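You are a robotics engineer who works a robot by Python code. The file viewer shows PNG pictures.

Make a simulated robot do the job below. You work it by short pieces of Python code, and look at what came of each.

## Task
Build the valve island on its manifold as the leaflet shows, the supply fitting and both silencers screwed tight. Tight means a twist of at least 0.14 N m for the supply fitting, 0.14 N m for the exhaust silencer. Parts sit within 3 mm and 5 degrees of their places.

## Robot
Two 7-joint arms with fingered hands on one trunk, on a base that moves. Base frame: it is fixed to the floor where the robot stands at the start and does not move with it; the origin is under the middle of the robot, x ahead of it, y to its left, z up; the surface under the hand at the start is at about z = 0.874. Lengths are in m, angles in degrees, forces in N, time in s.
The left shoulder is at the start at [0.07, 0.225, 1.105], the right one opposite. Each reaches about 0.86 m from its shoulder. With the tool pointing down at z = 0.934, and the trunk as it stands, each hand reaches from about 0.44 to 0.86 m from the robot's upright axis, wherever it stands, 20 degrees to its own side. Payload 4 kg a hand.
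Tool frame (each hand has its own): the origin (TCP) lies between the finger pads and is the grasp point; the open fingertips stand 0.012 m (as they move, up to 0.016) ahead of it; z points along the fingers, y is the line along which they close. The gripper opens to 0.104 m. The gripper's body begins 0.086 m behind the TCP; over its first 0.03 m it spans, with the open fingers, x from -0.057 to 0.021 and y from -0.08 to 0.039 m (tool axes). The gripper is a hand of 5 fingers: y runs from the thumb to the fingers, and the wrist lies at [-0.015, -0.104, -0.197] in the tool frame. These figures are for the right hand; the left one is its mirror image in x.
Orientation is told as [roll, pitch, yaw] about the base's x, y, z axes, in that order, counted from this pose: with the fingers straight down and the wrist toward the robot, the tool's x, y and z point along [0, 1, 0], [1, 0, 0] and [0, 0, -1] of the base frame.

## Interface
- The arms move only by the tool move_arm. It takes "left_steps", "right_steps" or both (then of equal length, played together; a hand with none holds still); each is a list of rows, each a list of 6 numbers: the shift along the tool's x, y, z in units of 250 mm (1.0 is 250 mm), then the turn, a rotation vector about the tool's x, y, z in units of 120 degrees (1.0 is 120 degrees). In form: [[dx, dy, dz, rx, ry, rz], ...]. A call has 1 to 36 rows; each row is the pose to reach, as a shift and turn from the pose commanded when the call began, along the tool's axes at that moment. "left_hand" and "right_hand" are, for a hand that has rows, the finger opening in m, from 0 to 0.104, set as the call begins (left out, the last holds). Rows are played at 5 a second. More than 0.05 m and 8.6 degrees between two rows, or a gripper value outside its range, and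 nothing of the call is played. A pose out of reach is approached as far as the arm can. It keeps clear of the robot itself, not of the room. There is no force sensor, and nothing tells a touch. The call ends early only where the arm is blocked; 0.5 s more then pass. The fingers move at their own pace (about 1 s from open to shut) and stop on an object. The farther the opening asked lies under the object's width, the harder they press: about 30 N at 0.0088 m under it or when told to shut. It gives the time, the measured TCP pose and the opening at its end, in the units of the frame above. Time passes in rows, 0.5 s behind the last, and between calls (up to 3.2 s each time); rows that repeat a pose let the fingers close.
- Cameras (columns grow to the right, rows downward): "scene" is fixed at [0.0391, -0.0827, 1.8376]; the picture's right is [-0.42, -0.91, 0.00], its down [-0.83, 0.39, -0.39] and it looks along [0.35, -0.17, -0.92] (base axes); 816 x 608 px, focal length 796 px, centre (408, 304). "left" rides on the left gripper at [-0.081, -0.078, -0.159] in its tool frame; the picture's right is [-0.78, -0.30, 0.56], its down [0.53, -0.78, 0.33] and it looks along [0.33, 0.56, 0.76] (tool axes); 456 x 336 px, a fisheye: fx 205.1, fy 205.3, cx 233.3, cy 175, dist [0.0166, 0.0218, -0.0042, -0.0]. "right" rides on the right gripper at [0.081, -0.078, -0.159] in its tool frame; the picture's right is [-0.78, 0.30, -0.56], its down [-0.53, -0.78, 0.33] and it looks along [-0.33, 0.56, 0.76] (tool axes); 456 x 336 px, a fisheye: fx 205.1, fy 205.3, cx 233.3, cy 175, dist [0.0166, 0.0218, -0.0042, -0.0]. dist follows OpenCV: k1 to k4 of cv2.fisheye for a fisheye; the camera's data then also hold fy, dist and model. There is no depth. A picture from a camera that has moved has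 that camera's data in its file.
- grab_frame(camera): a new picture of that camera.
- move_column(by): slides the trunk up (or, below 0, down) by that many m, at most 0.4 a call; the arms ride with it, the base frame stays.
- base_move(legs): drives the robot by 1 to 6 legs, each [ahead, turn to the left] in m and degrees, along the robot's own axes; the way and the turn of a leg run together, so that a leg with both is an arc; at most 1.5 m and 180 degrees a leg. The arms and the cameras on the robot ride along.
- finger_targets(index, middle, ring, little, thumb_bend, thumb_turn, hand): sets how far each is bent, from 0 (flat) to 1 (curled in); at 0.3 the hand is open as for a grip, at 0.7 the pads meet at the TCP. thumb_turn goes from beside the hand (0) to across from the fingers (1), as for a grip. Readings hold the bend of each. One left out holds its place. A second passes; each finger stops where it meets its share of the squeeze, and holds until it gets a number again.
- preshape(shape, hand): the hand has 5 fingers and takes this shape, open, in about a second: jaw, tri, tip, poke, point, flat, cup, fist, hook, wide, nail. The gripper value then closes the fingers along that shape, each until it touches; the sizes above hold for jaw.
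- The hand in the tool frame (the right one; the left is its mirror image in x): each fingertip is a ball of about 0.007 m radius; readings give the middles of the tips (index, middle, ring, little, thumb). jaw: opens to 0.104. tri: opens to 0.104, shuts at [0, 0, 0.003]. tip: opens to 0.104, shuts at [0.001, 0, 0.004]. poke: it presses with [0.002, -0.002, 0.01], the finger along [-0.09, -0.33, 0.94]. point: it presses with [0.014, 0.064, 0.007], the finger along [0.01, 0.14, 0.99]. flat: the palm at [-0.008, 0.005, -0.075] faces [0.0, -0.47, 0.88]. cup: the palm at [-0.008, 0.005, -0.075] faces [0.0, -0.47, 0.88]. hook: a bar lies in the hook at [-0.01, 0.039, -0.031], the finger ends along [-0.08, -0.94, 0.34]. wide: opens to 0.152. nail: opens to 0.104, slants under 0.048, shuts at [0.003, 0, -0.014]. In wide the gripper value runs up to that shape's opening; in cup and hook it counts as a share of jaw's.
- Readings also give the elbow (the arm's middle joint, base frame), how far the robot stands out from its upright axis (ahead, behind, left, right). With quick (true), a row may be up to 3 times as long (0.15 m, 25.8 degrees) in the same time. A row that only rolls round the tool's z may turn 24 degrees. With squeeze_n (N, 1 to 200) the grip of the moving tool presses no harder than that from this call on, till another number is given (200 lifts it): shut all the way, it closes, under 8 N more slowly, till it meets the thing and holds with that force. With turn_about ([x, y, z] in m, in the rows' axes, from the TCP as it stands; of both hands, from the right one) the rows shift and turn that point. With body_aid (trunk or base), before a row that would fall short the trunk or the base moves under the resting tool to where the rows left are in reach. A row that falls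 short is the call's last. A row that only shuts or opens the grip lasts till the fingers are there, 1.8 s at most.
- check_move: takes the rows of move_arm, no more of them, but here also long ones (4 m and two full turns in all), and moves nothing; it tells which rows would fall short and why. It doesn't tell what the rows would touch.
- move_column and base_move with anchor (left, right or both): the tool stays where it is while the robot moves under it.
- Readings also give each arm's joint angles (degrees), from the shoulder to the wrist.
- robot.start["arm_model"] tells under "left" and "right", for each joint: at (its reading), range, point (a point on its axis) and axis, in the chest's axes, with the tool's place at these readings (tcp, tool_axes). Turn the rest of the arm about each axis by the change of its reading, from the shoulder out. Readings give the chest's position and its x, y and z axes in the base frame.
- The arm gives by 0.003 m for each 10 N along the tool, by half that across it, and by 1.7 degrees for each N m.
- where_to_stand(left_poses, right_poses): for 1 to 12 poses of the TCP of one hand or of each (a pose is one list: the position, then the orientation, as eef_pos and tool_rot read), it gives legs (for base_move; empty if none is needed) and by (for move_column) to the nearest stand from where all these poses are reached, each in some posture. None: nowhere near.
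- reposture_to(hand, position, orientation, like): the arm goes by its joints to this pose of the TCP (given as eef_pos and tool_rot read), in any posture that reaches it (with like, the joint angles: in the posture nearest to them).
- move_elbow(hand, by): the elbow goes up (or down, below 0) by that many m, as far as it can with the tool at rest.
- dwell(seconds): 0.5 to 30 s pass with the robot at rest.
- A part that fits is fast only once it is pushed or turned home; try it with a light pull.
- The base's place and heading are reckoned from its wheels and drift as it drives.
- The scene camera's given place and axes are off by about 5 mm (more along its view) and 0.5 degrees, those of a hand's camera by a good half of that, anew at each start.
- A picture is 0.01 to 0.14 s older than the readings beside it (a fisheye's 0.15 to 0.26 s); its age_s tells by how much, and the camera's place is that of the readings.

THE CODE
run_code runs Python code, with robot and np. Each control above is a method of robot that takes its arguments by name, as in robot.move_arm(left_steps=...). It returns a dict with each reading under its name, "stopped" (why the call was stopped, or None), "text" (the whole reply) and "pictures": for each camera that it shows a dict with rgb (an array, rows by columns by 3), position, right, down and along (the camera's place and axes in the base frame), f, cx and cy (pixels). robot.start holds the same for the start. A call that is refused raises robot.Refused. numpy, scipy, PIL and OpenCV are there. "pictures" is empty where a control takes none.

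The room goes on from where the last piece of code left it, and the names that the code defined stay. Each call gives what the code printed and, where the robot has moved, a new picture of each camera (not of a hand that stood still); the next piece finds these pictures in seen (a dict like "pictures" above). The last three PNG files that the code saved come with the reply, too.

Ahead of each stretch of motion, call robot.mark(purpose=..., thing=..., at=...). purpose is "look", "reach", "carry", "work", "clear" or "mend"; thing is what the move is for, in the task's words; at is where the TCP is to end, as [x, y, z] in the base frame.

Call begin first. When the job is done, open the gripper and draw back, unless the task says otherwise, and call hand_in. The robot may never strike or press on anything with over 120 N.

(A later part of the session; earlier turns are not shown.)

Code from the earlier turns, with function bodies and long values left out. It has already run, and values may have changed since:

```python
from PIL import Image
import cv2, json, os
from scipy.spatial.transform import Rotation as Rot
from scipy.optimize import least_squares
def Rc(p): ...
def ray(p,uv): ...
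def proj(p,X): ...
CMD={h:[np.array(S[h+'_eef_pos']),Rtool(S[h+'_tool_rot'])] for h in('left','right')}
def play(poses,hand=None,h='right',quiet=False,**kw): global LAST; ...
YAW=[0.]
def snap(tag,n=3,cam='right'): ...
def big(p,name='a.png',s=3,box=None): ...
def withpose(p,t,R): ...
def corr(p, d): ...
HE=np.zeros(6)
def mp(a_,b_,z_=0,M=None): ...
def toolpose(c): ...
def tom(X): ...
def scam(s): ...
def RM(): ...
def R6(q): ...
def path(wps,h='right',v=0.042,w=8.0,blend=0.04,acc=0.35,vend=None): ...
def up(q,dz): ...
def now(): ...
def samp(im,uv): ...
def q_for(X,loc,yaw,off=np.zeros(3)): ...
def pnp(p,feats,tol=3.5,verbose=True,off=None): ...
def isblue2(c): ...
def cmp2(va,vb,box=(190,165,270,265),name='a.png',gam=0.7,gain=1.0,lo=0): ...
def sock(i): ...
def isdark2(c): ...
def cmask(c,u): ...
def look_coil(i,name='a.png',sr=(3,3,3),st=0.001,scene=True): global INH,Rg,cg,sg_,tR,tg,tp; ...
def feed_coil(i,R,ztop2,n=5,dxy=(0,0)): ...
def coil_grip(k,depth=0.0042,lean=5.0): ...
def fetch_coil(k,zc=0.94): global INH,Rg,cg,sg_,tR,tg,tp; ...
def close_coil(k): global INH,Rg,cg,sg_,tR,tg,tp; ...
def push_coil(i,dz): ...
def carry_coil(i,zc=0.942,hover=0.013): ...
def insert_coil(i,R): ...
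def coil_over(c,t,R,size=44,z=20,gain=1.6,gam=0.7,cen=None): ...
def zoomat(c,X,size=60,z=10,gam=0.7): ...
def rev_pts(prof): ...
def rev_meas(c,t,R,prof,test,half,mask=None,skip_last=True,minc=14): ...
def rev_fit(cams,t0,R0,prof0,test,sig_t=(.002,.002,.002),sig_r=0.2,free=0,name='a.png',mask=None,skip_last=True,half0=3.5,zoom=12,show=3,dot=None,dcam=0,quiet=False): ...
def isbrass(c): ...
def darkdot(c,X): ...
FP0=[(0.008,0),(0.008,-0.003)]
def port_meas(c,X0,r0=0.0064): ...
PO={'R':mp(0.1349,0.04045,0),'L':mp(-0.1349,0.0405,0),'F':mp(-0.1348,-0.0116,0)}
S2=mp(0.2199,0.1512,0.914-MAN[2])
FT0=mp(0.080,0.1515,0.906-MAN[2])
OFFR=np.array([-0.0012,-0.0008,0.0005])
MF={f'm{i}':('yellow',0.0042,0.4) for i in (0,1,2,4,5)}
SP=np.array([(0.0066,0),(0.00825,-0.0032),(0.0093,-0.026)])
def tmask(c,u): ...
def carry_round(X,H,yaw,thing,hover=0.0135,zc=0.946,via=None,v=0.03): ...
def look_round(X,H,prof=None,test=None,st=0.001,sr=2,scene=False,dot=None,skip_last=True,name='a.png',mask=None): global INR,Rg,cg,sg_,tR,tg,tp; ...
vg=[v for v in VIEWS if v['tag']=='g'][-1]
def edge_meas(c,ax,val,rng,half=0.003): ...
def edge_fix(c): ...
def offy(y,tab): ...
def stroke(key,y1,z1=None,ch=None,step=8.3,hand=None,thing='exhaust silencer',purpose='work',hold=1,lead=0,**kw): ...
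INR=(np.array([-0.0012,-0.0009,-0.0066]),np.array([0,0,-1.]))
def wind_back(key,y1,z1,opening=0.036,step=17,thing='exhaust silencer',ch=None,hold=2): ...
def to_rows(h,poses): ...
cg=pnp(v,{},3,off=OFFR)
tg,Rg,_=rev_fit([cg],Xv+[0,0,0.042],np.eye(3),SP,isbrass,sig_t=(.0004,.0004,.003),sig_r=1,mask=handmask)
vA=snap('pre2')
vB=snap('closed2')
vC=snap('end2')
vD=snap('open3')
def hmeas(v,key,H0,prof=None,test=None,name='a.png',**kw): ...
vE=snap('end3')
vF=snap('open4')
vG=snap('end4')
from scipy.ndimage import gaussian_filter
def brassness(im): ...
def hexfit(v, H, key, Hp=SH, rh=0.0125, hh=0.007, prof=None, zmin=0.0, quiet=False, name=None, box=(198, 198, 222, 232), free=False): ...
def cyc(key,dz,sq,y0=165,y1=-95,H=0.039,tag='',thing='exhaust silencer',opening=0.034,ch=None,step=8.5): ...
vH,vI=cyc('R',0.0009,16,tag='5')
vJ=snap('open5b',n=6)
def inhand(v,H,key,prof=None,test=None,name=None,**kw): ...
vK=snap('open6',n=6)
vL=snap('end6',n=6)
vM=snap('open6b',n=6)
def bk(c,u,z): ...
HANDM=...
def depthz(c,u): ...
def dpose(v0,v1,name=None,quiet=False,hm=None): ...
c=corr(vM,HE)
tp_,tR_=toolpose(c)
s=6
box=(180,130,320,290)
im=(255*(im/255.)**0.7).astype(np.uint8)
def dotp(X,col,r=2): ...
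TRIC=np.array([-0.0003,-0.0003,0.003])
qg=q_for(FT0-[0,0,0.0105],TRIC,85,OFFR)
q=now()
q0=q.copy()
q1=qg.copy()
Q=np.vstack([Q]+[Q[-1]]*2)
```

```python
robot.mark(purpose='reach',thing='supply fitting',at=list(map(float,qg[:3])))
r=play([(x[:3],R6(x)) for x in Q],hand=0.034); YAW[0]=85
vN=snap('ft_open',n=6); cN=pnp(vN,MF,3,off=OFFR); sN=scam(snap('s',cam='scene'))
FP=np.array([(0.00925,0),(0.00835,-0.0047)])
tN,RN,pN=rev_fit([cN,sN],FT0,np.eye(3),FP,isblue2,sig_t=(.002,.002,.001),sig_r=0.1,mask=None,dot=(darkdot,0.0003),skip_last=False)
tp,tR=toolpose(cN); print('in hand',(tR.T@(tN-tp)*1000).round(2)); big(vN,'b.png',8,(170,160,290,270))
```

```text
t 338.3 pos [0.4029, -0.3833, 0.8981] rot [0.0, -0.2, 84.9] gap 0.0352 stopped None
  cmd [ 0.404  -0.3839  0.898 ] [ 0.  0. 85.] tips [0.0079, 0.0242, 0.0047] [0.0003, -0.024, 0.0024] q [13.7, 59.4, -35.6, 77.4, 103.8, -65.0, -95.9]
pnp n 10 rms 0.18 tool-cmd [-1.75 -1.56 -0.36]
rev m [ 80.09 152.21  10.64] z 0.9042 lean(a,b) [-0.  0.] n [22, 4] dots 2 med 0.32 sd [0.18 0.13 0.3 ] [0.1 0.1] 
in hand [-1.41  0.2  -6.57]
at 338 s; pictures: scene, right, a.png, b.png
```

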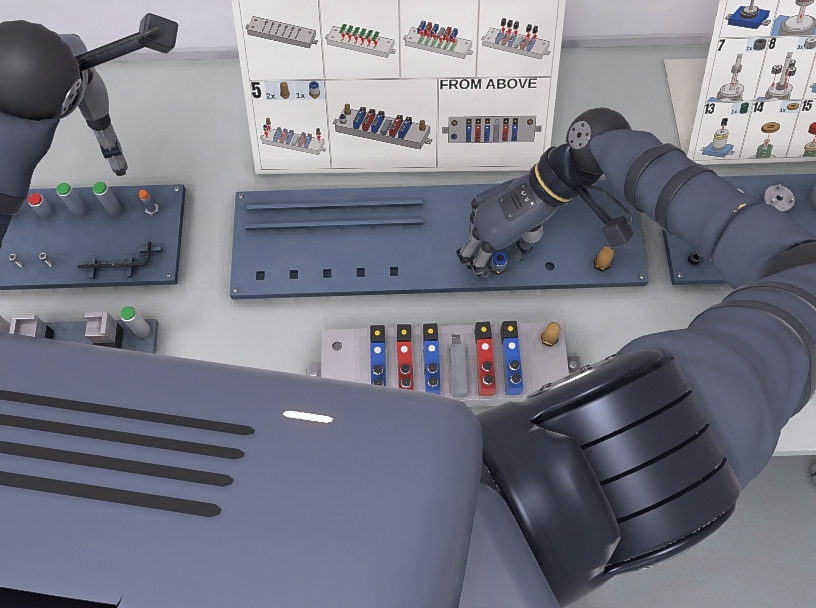

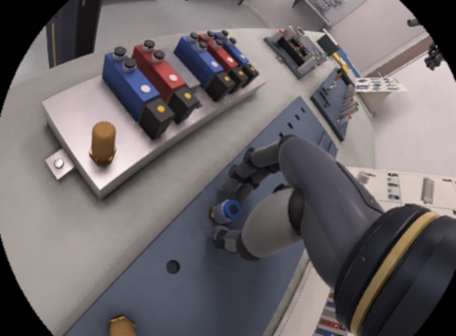

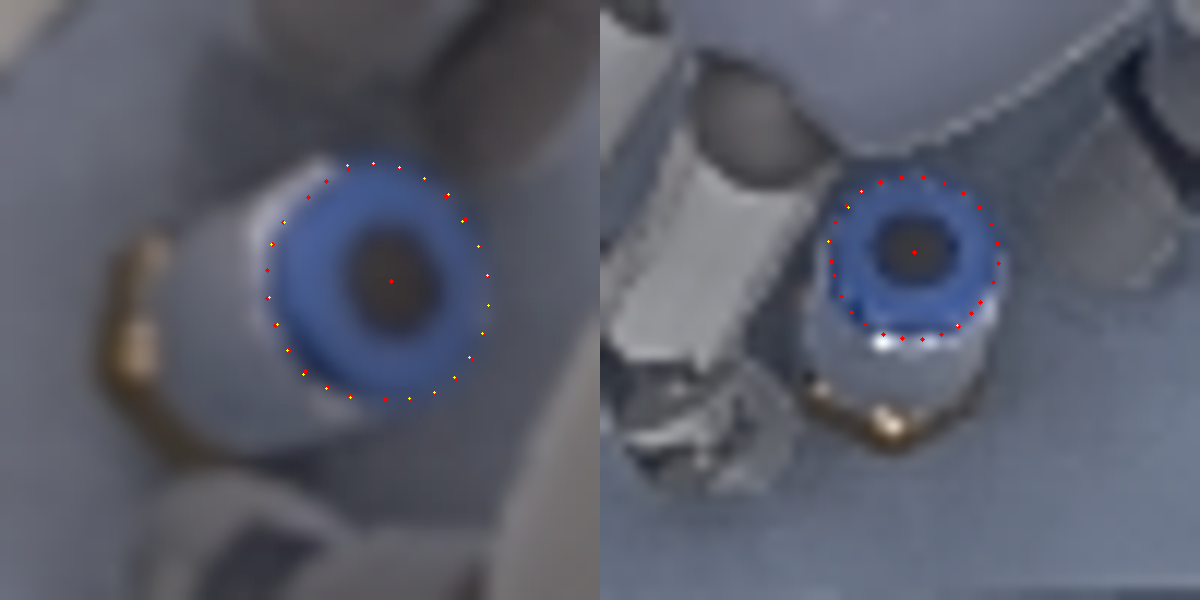

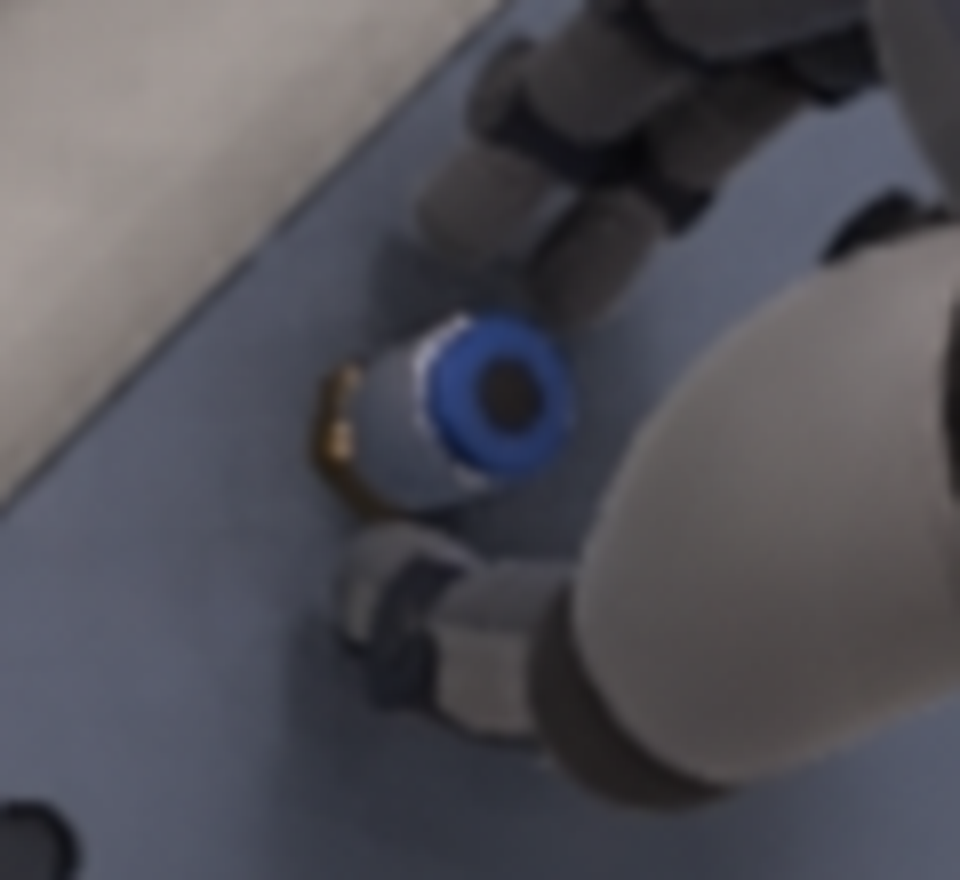

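```python
cM=pnp(vM,MF,3,off=OFFR); cJ=pnp(vJ,MF,3,off=OFFR); cG=pnp(vG,MF,3,off=OFFR)
print('fitting'); tF,_,pF=rev_fit([cN,cM,cJ,sN],FT0,np.eye(3),FP,isblue2,sig_t=(.002,.002,.003),sig_r=0.05,mask=None,dot=(darkdot,0.0003),skip_last=False,name='a.png',free=0.0005)
print('sil 1'); tS,_,_=rev_fit([cN,cM,sN],PO['R']+[0,0,0.0377],np.eye(3),SP,isbrass,sig_t=(.001,.001,.003),sig_r=0.5,mask=None,name='b.png')
print('sil 2'); tS2,_,_=rev_fit([cN,cM,sN],S2,np.eye(3),SP,isbrass,sig_t=(.002,.002,.003),sig_r=0.05,mask=None,name='c.png')
```

```text
pnp n 4 rms 0.21 tool-cmd [ 0.07 -0.86  0.51]
pnp n 4 rms 0.2 tool-cmd [-0.09 -1.23  0.26]
pnp n 4 rms 0.19 tool-cmd [ 1.34 -0.07  0.47]
fitting
rev m [ 80.28 152.03  11.  ] z 0.9046 lean(a,b) [-0.  0.] n [20, 23, 18, 0] dots 4 med 0.29 sd [0.05 0.07 0.16] [0. 0.] [[9.21, 0.0], [8.54, -4.5]]
sil 1
rev m [134.98  41.26  38.18] z 0.9317 lean(a,b) [0.1 0.2] n [34, 30, 6] dots 0 med 0.39 sd [0.09 0.09 0.18] [0.4 0.3] 
sil 2
rev m [219.97 151.84  20.09] z 0.9137 lean(a,b) [-0.  0.] n [2, 30, 23] dots 0 med 0.19 sd [0.17 0.13 0.3 ] [0. 0.]
at 338 s; pictures: a.png, b.png, c.png
```

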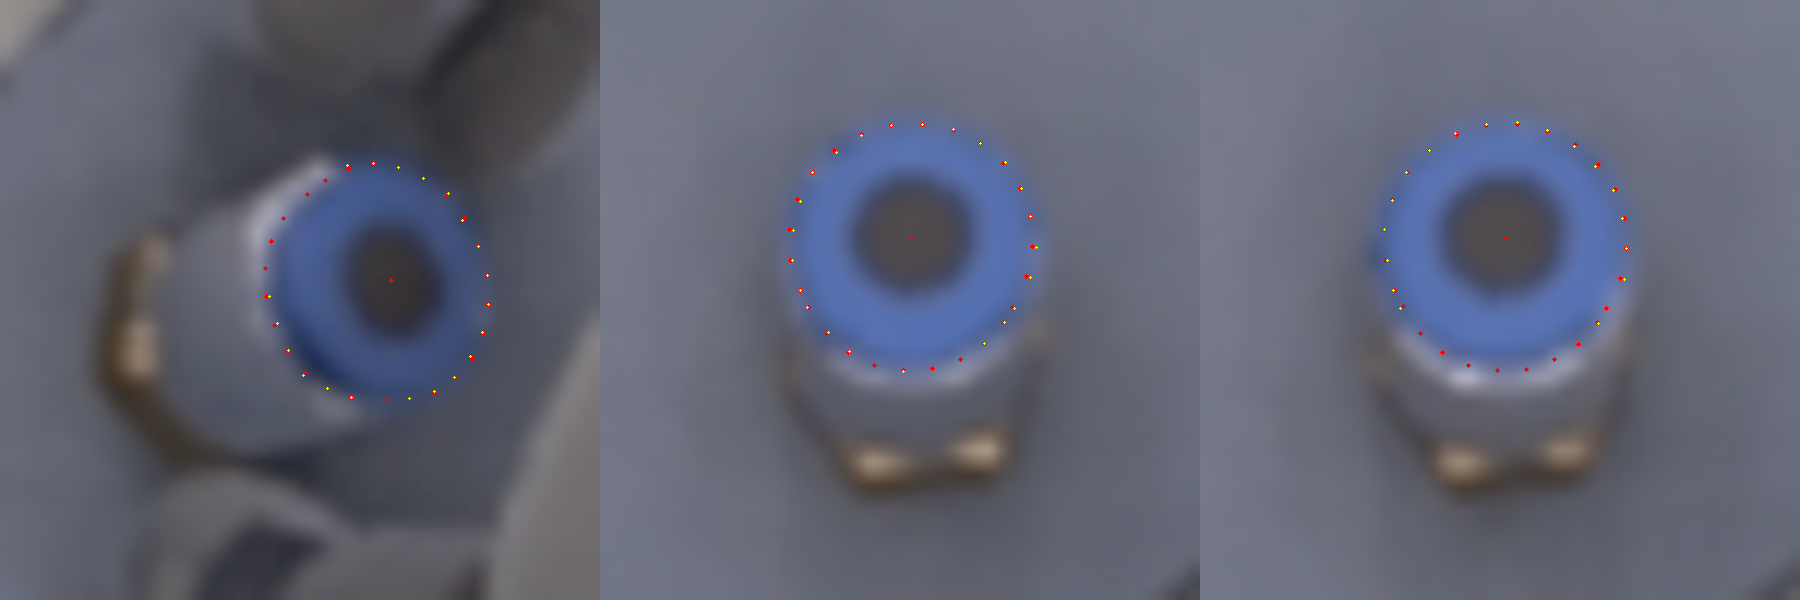

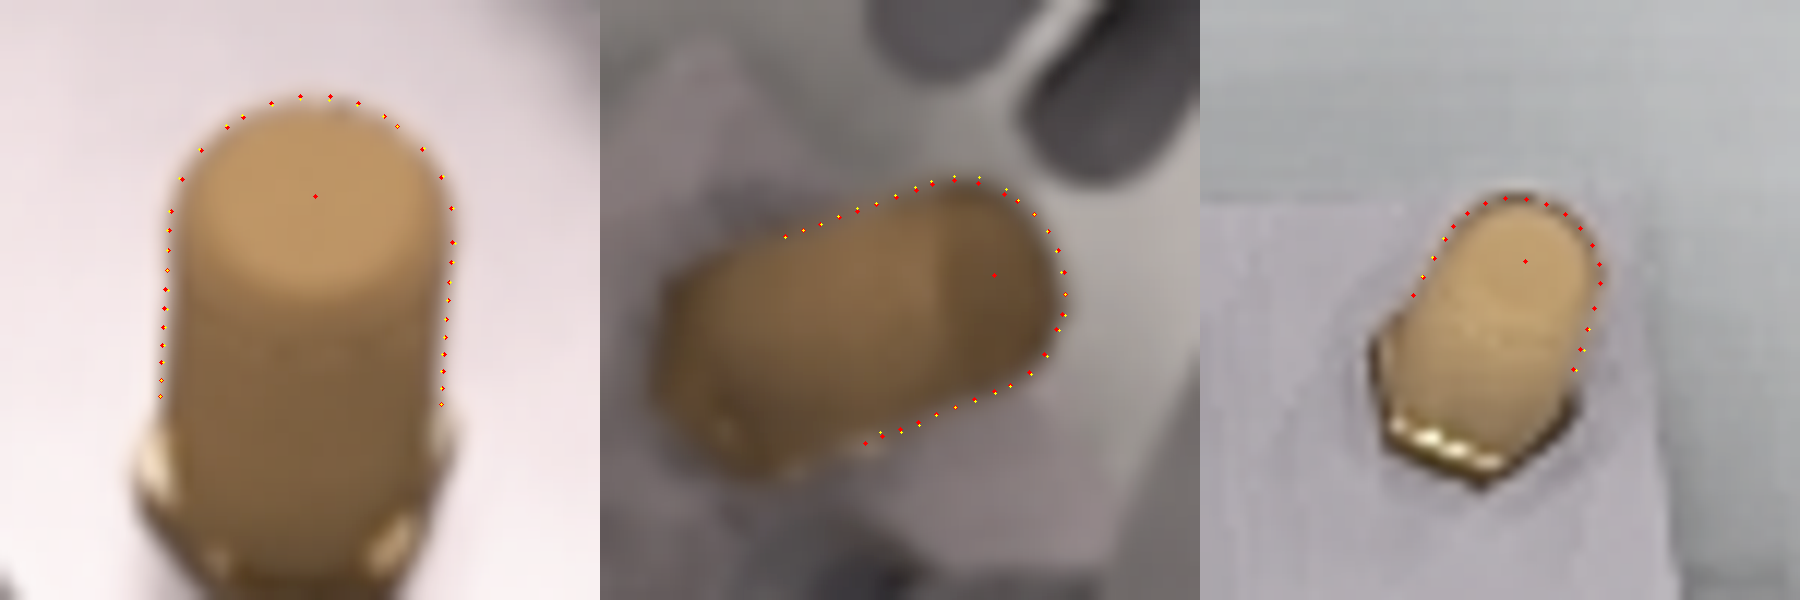

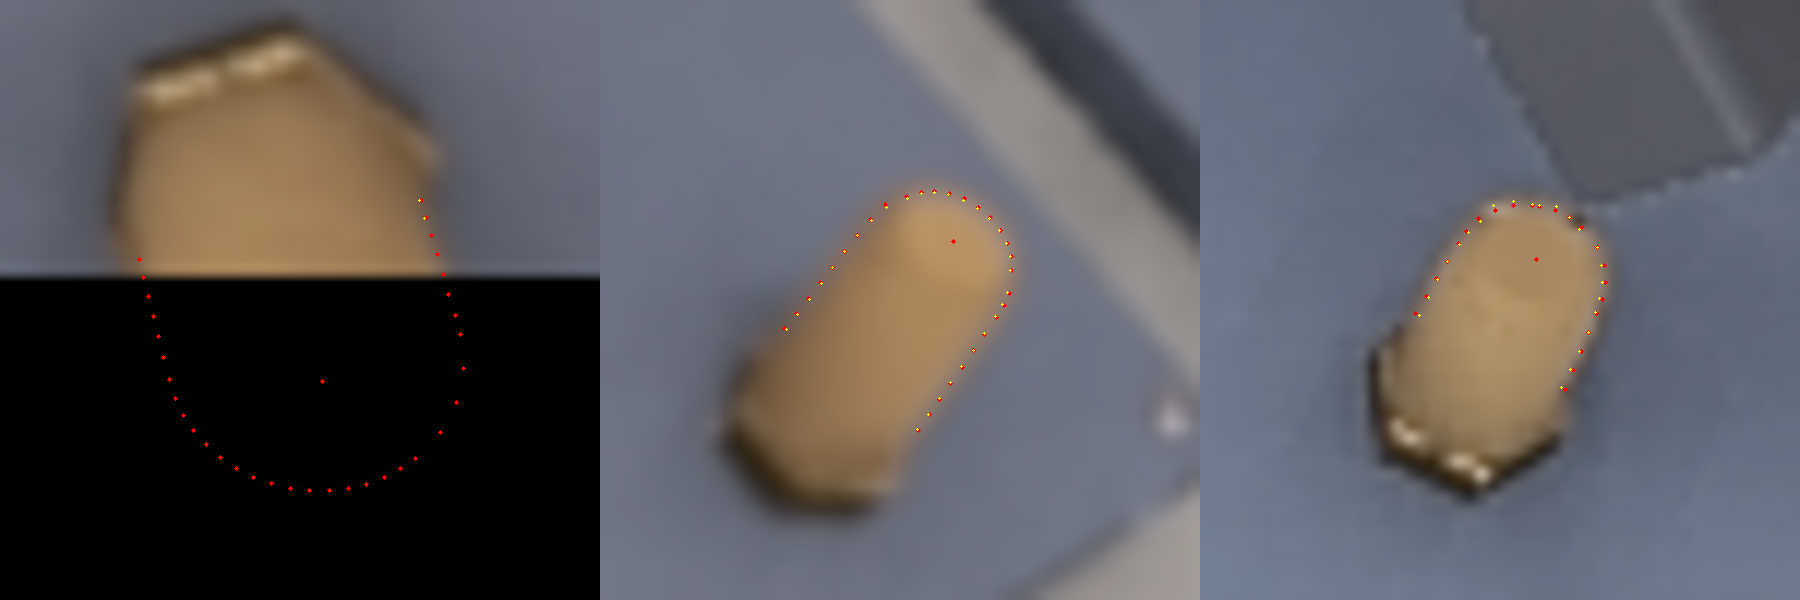

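```python
def holec(c,X,r=0.0095):
    u=proj(c,X); rr=r*c['f']/np.linalg.norm(X-c['position'])+1; im=c['rgb'].astype(float)
    for _ in range(5):
        g=np.mgrid[-rr:rr+.01:0.25,-rr:rr+.01:0.25].reshape(2,-1).T; g=g[(g**2).sum(1)<rr*rr]; I=samp(im,u+g).mean(1)
        hi=np.percentile(I,85); lo=np.percentile(I,20); w=np.clip((hi-I)/(hi-lo)-0.15,0,0.35); u=u+(w[:,None]*g).sum(0)/w.sum()
    return u
X0=mp(0.150,0.1518,0); X0[2]=0.877
cs=[cN,cM,cJ,cG,sN]; U=[holec(c,X0) for c in cs]
for sel in ([0,1,2,3],[0,1,2,3,4],[0,4],[1,4]):
    r=least_squares(lambda X:np.concatenate([proj(cs[k],X)-U[k] for k in sel]),X0,x_scale=1e-3); print(sel,(tom(r.x)*1000).round(2),r.x[2].round(4),np.abs(r.fun).max().round(2))
# hex outline of silencer 1 in the side view, drawn for a hex bottom on the manifold
c=cN; s=14; box=(80,115,130,175)
im=np.array(Image.fromarray(vN['rgb']).crop(box).resize(((box[2]-box[0])*s,(box[3]-box[1])*s),Image.BICUBIC)); im=(255*(im/255.)**0.8).astype(np.uint8)
a=np.radians(41)+np.arange(7)*np.pi/3
for z,col in ((0,(0,255,0)),(0.007,(255,0,0))):
    P=np.c_[tS[0]+0.011*np.cos(a),tS[1]+0.011*np.sin(a),np.full(7,0.8936+z)]; u=((proj(c,P)-box[:2])*s).astype(np.int32); cv2.polylines(im,[u],False,col,1)
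Image.fromarray(im).save('a.png')
```

```text
[0, 1, 2, 3] [150.23 152.06 -18.31] 0.8753 0.3
[0, 1, 2, 3, 4] [150.19 152.03 -18.35] 0.8752 0.35
[0, 4] [150.08 152.12 -19.21] 0.8744 0.03
[1, 4] [149.87 151.69 -17.91] 0.8757 0.1
at 338 s; pictures: a.png
```

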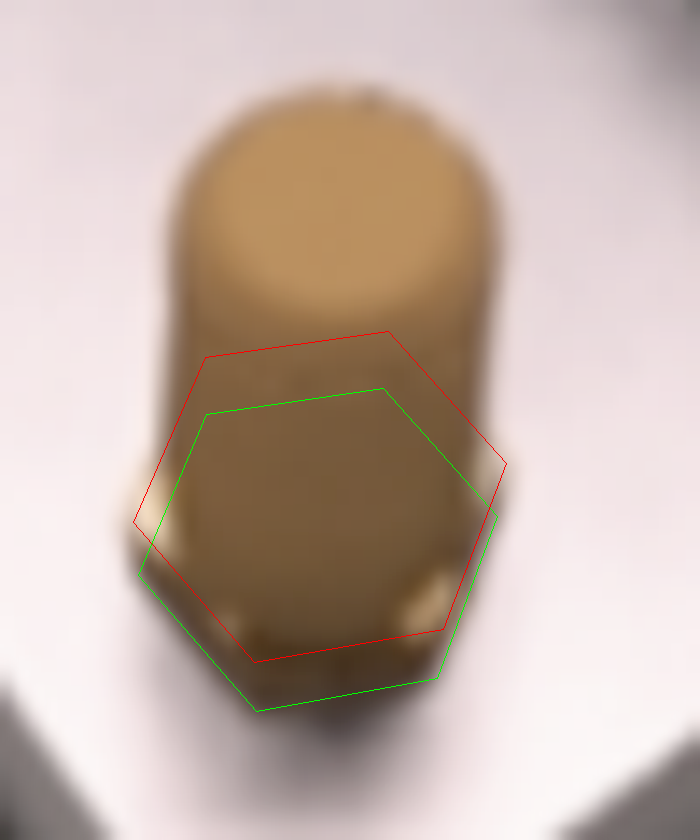

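```python
SH=0.038; FH=0.029; FP=np.array([(0.0092,0),(0.0085,-0.0045)]); FT0=tF.copy(); S2=tS2.copy()
FS=np.array([0.0120,0.007,0.0102])   # hex corner radius, hex height, body radius
def ring(r,z,n=24,a0=0): a=a0+np.arange(n)*2*np.pi/n; return np.c_[r*np.cos(a),r*np.sin(a),np.full(n,z)]
def hull(c,X,box,S=6):
    M=np.zeros(((box[3]-box[1])*S,(box[2]-box[0])*S),np.uint8); u=(proj(c,X)-box[:2])*S-0.5
    cv2.fillConvexPoly(M,cv2.convexHull(np.round(u*16).astype(np.int32)),255,cv2.LINE_AA,4); return M/255.
def fren(c,t,R,th,fs,box,S=6):
    T=lambda P:t+P@R.T; a=np.radians(th)
    H=hull(c,T(np.vstack([ring(fs[0],-FH,6,a),ring(fs[0],-FH+fs[1],6,a)])),box,S)
    B=hull(c,T(np.vstack([ring(fs[2],-FH+fs[1]),ring(fs[2],-0.0045)])),box,S)
    M=gaussian_filter(H*(1-B),(0.8 if c.get('model') else 0.55)*S); return M.reshape(-1,S,M.shape[1]//S,S).mean((1,3))
def brass2(im):
    im=im.astype(float); return (im[...,0]-im[...,2])/(im.sum(2)+30)
def fhex(cams,t,R0,fs=None,th0=None,free=False,lean=True,name='a.png',maskf=None):
    fs=FS if fs is None else fs; D=[]; Rm=RM()
    for c in cams:
        u=proj(c,t+R0@[0,0,-0.025]); box=(int(u[0])-17,int(u[1])-17,int(u[0])+18,int(u[1])+18); B=brass2(c['rgb'])[box[1]:box[3],box[0]:box[2]]
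        m0=fren(c,t,R0,0,fs+[0.002,0.001,-0.001],box)+fren(c,t,R0,30,fs+[0.002,0.001,-0.001],box); W=(m0>0.03)*1.0
        cap=cv2.dilate((hull(c,t+np.vstack([ring(0.0093,0),ring(0.0093,-0.0045)])@R0.T,box,1)>0).astype(np.uint8),np.ones((3,3),np.uint8)); W[cap>0]=0
        if maskf is not None: W*=np.array([[0. if maskf(c,(x+.5,y+.5)) else 1. for x in range(box[0],box[2])] for y in range(box[1],box[3])])
        D.append((c,box,B,W))
    def pose(x): return Rot.from_rotvec(Rm@[np.radians(x[1]),np.radians(x[2]),0]).as_matrix()@R0 if lean else R0
    def f(x,ret=False):
        res=[x[1:3]/6*0.02,x[3:6]*0.004]; out=[]
        for c,box,B,W in D:
            M=fren(c,t,pose(x),x[0],fs+(x[3:6]*1e-3 if free else 0),box); k=W>0; A=np.c_[M[k],np.ones(k.sum())]; co=np.linalg.lstsq(A,B[k],rcond=None)[0]; co[0]=max(co[0],0.1)
            res.append(A@co-B[k]); out.append((M*co[0]+co[1],B,W))
        return out if ret else np.concatenate(res)
    h=np.array([3,.5,.5,.15,.3,.15]); J=lambda x:np.stack([(f(x+np.eye(6)[k]*h[k])-f(x-np.eye(6)[k]*h[k]))/(2*h[k]) for k in range(6)],1)
    rs=[least_squares(f,[th,0,0,0,0,0],jac=J,x_scale=h,max_nfev=8) for th in ([0,20,40] if th0 is None else [th0])]; r=min(rs,key=lambda r:r.cost); R=pose(r.x)
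    print('hex',(r.x[0]%60).round(1),'lean(a,b)',np.degrees((Rm.T@R[:,2])[:2]).round(1),'shape',(fs*1000+r.x[3:6]).round(2) if free else '','cost',[round(float(q.cost),3) for q in rs])
    if name:
        Image.fromarray(np.hstack([np.vstack([np.kron(np.clip((Z*W+0.08)*700,0,255),np.ones((9,9))) for Z in (M,B)]) for M,B,W in f(r.x,True)]).astype(np.uint8)).save(name)
    return R,r.x[0]%60,fs+r.x[3:6]*1e-3
_,thF,FS=fhex([cN,cM,cJ,sN],tF,np.eye(3),free=True,lean=False)
_=fhex([cN],tF,np.eye(3),name=None); _=fhex([sN],tF,np.eye(3),name=None); _=fhex([cN,sN],tF,np.eye(3),name=None)
```

```text
hex 35.2 lean(a,b) [0. 0.] shape [10.88  8.78 10.36] cost [0.283, 0.284, 0.284]
hex 32.7 lean(a,b) [-1. -0.] shape  cost [0.083, 0.083, 0.083]
hex 34.1 lean(a,b) [0.8 0.2] shape  cost [0.062, 0.062, 0.062]
hex 33.3 lean(a,b) [-0.4  0.2] shape  cost [0.154, 0.154, 0.154]
at 338 s; pictures: a.png
```

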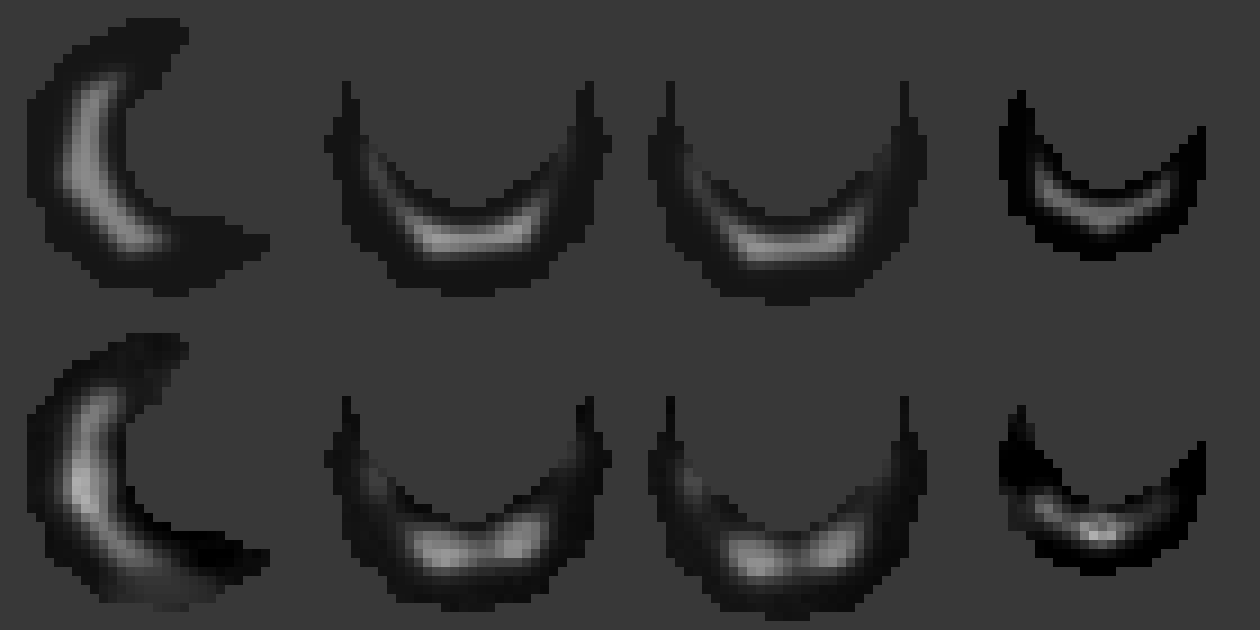

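```python
q=now()
robot.mark(purpose='reach',thing='supply fitting',at=list(map(float,q[:3])))
r=play([tuple(CMD['right'])],hand=0.0,squeeze_n=10); print(r['right_fingertips'])
vO=snap('ft_closed')
robot.mark(purpose='carry',thing='supply fitting',at=list(map(float,up(q,0.028)[:3])))
r=play([(x[:3],R6(x)) for x in [up(q,d) for d in (0.002,0.006,0.012,0.02,0.026,0.028,0.028,0.028)]]); print(r['right_fingertips'])
vP=snap('ft_lift',n=6); cP=pnp(vP,MF,3,off=OFFR); sP=scam(snap('s',cam='scene')); tp,tR=toolpose(cP)
tP,RP,_=rev_fit([cP,sP],tp+tR@np.array([-0.0012,0,-0.0068]),np.eye(3),FP,isblue2,sig_t=(.002,.002,.001),sig_r=1,mask=None,dot=(darkdot,0.0003),skip_last=False,name='b.png')
RP,th,_=fhex([cP,sP],tP,np.eye(3),maskf=tmask); _=fhex([cP],tP,np.eye(3),name=None,maskf=tmask)
INR=(tR.T@(tP-tp),tR.T@RP[:,2]); print('in hand',(INR[0]*1000).round(2),np.degrees(INR[1][:2]).round(1)); cmp2(vN,vP,(180,175,260,245),'c.png')
```

```text
t 339.8 pos [0.403, -0.3831, 0.8985] rot [0.0, -0.2, 84.9] gap 0.0138 stopped None
  cmd [ 0.404  -0.3839  0.898 ] [ 0.  0. 85.] tips [0.0084, 0.0123, 0.0049] [-0.0003, -0.0174, 0.0031] q [13.7, 59.4, -35.6, 77.4, 103.8, -64.9, -95.8]
[[0.0084, 0.0123, 0.0049], [-0.0092, 0.0118, 0.0037], [-0.0249, -0.0072, -0.0551], [-0.036, -0.0077, -0.0622], [-0.0003, -0.0174, 0.0031]]
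t 341.6 pos [0.4052, -0.3852, 0.9271] rot [0.0, -0.2, 84.9] gap 0.0138 stopped None
  cmd [ 0.404  -0.3839  0.926 ] [ 0.  0. 85.] tips [0.0077, 0.0119, 0.0031] [-0.0001, -0.0145, 0.003] q [13.4, 62.7, -34.3, 82.1, 104.7, -65.7, -92.6]
[[0.0077, 0.0119, 0.0031], [-0.0075, 0.0111, 0.0044], [-0.0249, -0.0041, -0.0647], [-0.0365, -0.0056, -0.0714], [-0.0001, -0.0145, 0.003]]
pnp n 9 rms 0.11 tool-cmd [-1.05 -1.58  0.47]
rev m [ 79.82 153.    38.67] z 0.9322 lean(a,b) [-0.2  0.6] n [21, 4] dots 2 med 0.54 sd [0.17 0.14 0.3 ] [0.9 0.9] 
hex 37.2 lean(a,b) [-1.5  2. ] shape  cost [0.108, 0.108, 0.108]
hex 37.4 lean(a,b) [-1.8  2.2] shape  cost [0.079, 0.079, 0.079]
in hand [-1.57  0.17 -5.77] [-2.4  0.8]
at 342 s; pictures: scene, right, b.png, a.png, c.png
```

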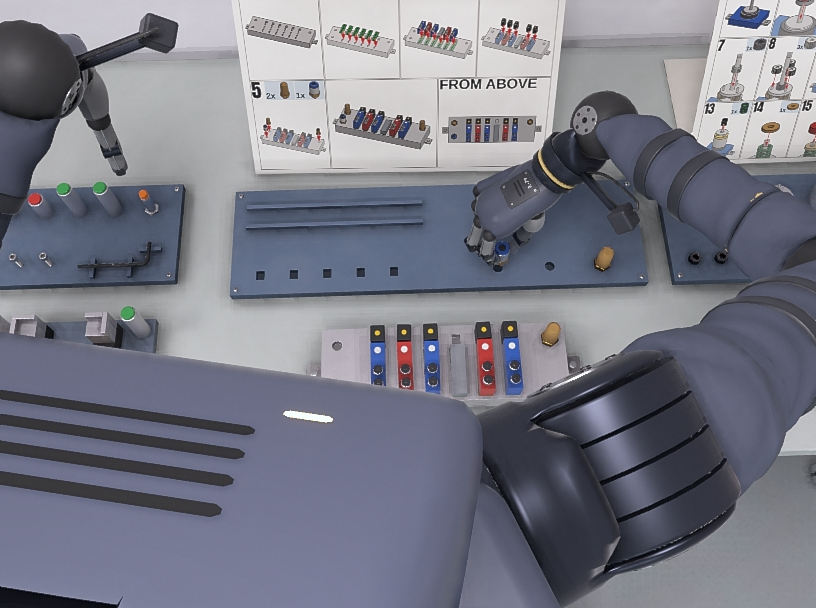

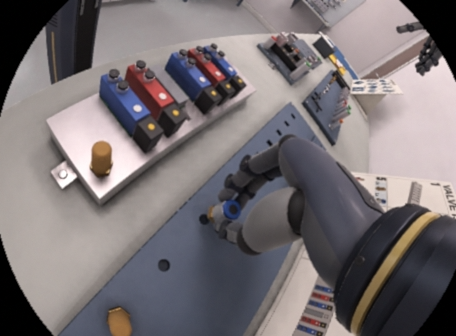

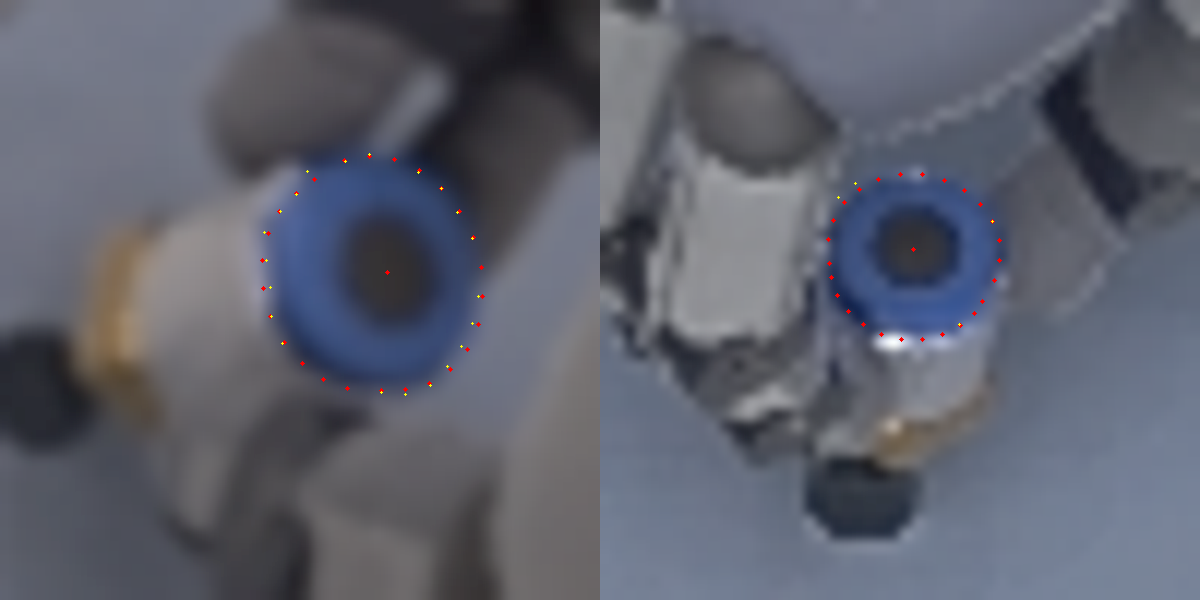

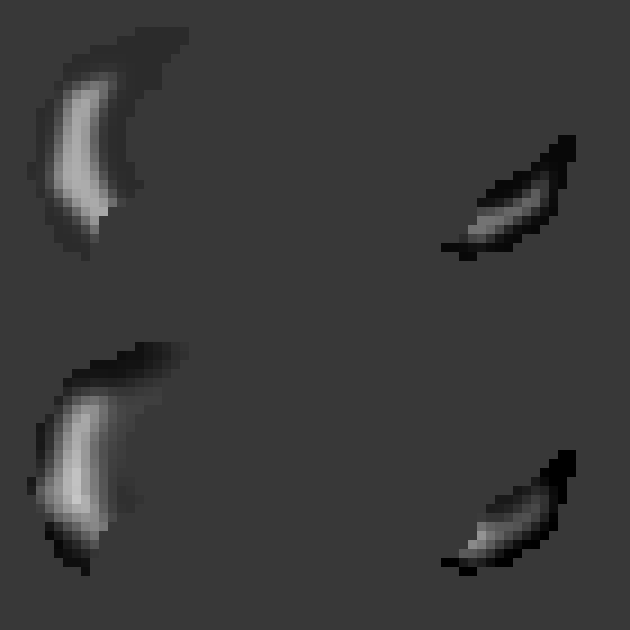

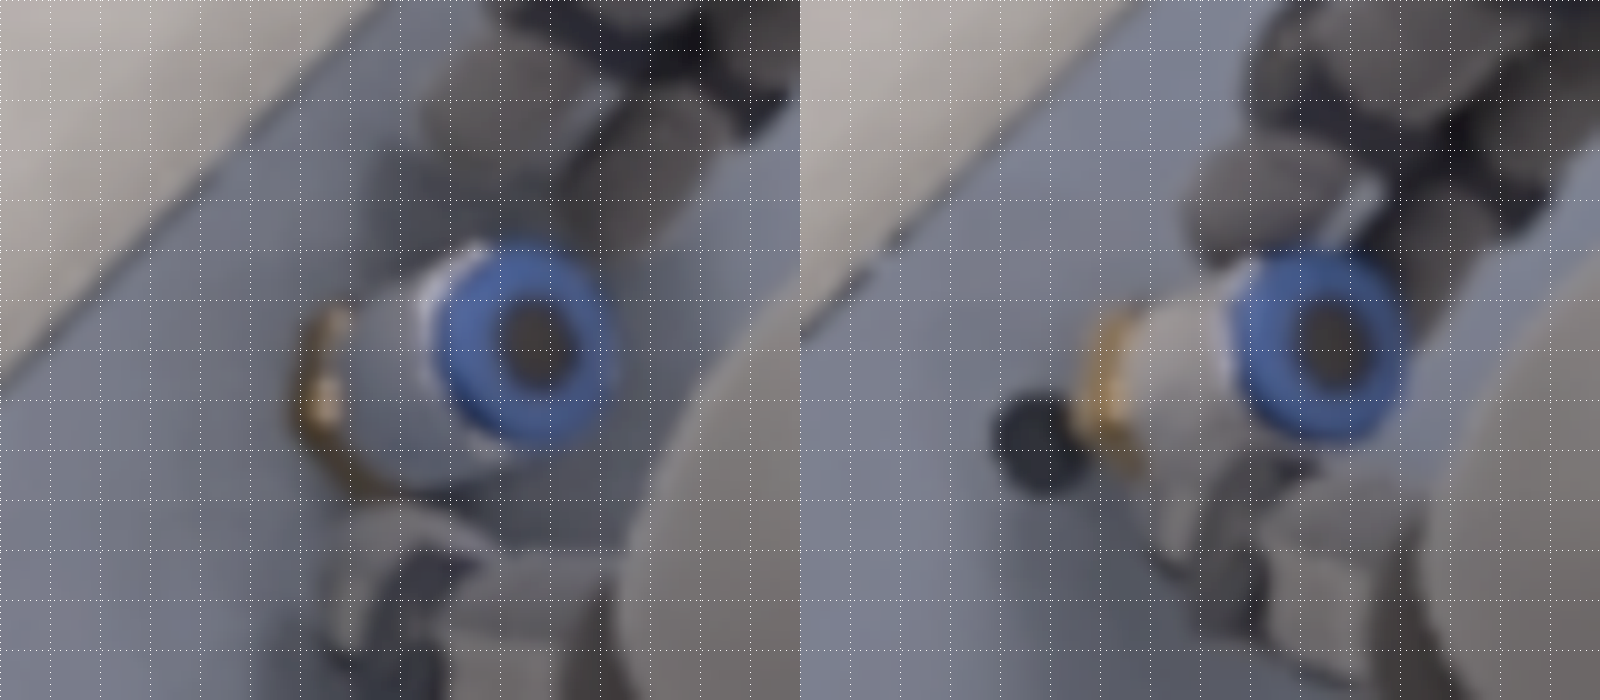

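```python
INR=(INR[0],np.array([-0.030,0.010,-1.0])/np.linalg.norm([-0.030,0.010,-1.0]))
TIPL=INR[0]-INR[1]*(FH+0.008)
qT=q_for(PO['F']+[0,0,0.0045],TIPL,145,OFFR); q=now()
q1=q.copy(); q1[:2]+=(qT[:2]-q[:2])*0.2; q1[2]=0.968; q1[3]=97
q2=qT.copy(); q2[2]=0.968; q2[3]=141
Q=path([q1,q2,qT],v=0.035,w=8.0,acc=0.3,vend=0.17,blend=0.022); Q=np.vstack([Q]+[Q[-1]]*2)
print(len(Q)); print(np.c_[np.array([tom(x[:3]) for x in Q])*1000,Q[:,3]].round(1))
print(robot.check_move(right_steps=to_rows('right',[(x[:3],R6(x)) for x in Q[:36]]))['text'])
```

```text
15
[[  72.3  147.1   38.6   86.8]
 [  59.7  137.5   51.    90.3]
 [  40.1  122.6   68.3   95.7]
 [  14.1  102.9   74.4  102.6]
 [ -12.5   82.6   74.4  109.4]
 [ -39.2   62.3   74.4  116.2]
 [ -65.9   42.    74.4  123.1]
 [ -92.6   21.7   74.4  129.9]
 [-115.2    4.4   74.4  135.8]
 [-132.1   -8.5   68.4  140.7]
 [-135.6  -11.1   52.3  143.3]
 [-135.6  -11.1   40.9  144.4]
 [-135.6  -11.1   35.2  145. ]
 [-135.6  -11.1   35.2  145. ]
 [-135.6  -11.1   35.2  145. ]]
every row is in reach
right fingertips at the last pose, as now bent (base frame): [[0.325, -0.122, 0.926], [0.334, -0.109, 0.925], [0.357, -0.104, 0.994], [0.364, -0.095, 1.0], [0.351, -0.131, 0.926]]
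at 342 s; pictures: scene
```

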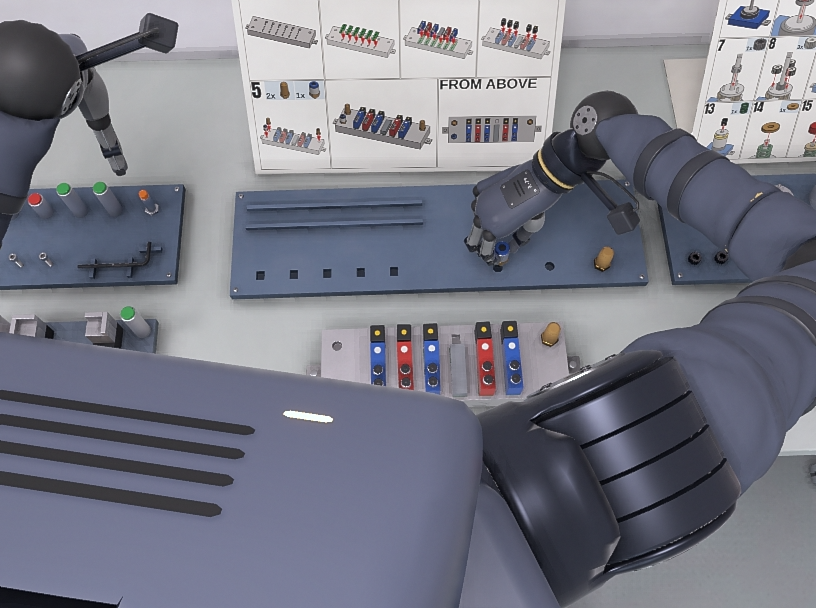

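```python
robot.mark(purpose='carry',thing='supply fitting',at=list(map(float,(qT[:3]-[0,0,0.007]))))
r=play([(x[:3],R6(x)) for x in Q]); YAW[0]=145
def look_fit(key='F',name='b.png',tag='fit'):
    global INR,tp,tR,cg,tg,Rg,vg
    vg=snap(tag,n=6); cg=pnp(vg,MF,3,off=OFFR); tp,tR=toolpose(cg)
    ax=tR@INR[1]; R0=Rot.from_rotvec(np.cross([0,0,1.],ax/np.linalg.norm(ax))).as_matrix()
    tg,_,_=rev_fit([cg],tp+tR@INR[0],R0,FP,isblue2,sig_t=(.001,.001,.0003),sig_r=0.5,mask=None,dot=(darkdot,0.0003),skip_last=False,name=name)
    Rg,th,_=fhex([cg],tg,R0,maskf=tmask,name=None)
    loc=tR.T@(tg-tp); ax=tR.T@Rg[:,2]
    print('top err',((tom(tg)-tom(PO[key]))*1000).round(2),'tip err',((tom(tg+Rg@[0,0,-FH-0.008])-tom(PO[key]))*1000).round(2),'inh',(loc*1000).round(2),np.degrees(ax[:2]).round(1))
    return th
look_fit(); print('L',port_meas(cg,PO['L']),'F',port_meas(cg,PO['F'])); big(vg,'c.png',3)
print('edges',edge_meas(cg,0,-0.155,(0.01,0.055)),edge_meas(cg,1,0.0635,(-0.150,-0.11)),edge_meas(cg,1,-0.036,(-0.150,-0.11)))
```

```text
t 344.7 pos [0.3392, -0.1236, 0.9301] rot [-0.1, -0.2, 144.8] gap 0.0143 stopped None
  cmd [ 0.3395 -0.1226  0.9288] [  0.   0. 145.] tips [0.0077, 0.0119, 0.0031] [-0.0006, -0.0146, 0.0018] q [30.8, 34.4, -58.2, 96.6, 80.9, -90.3, -96.1]
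pnp n 7 rms 0.23 tool-cmd [-1.12 -1.43 -0.08]
rev m [-135.33  -11.5    40.9 ] z 0.9345 lean(a,b) [-1.7 -0. ] n [21] dots 1 med 0.34 sd [0.21 0.15 0.29] [0.5 0.5] 
hex 34.6 lean(a,b) [-2.4 -1.8] shape  cost [0.015, 0.015, 0.015]
top err [-0.53  0.1  40.9 ] tip err [1.02 1.28 3.96] inh [-1.47  0.26 -5.77] [-2.   2.4]
L (array([-134.47,   41.05]), np.float64(5.99), 36) F (array([-134.09,  -10.94]), np.float64(6.23), 20)
edges -157.91 63.95 -35.31
at 345 s; pictures: scene, right, b.png, c.png
```

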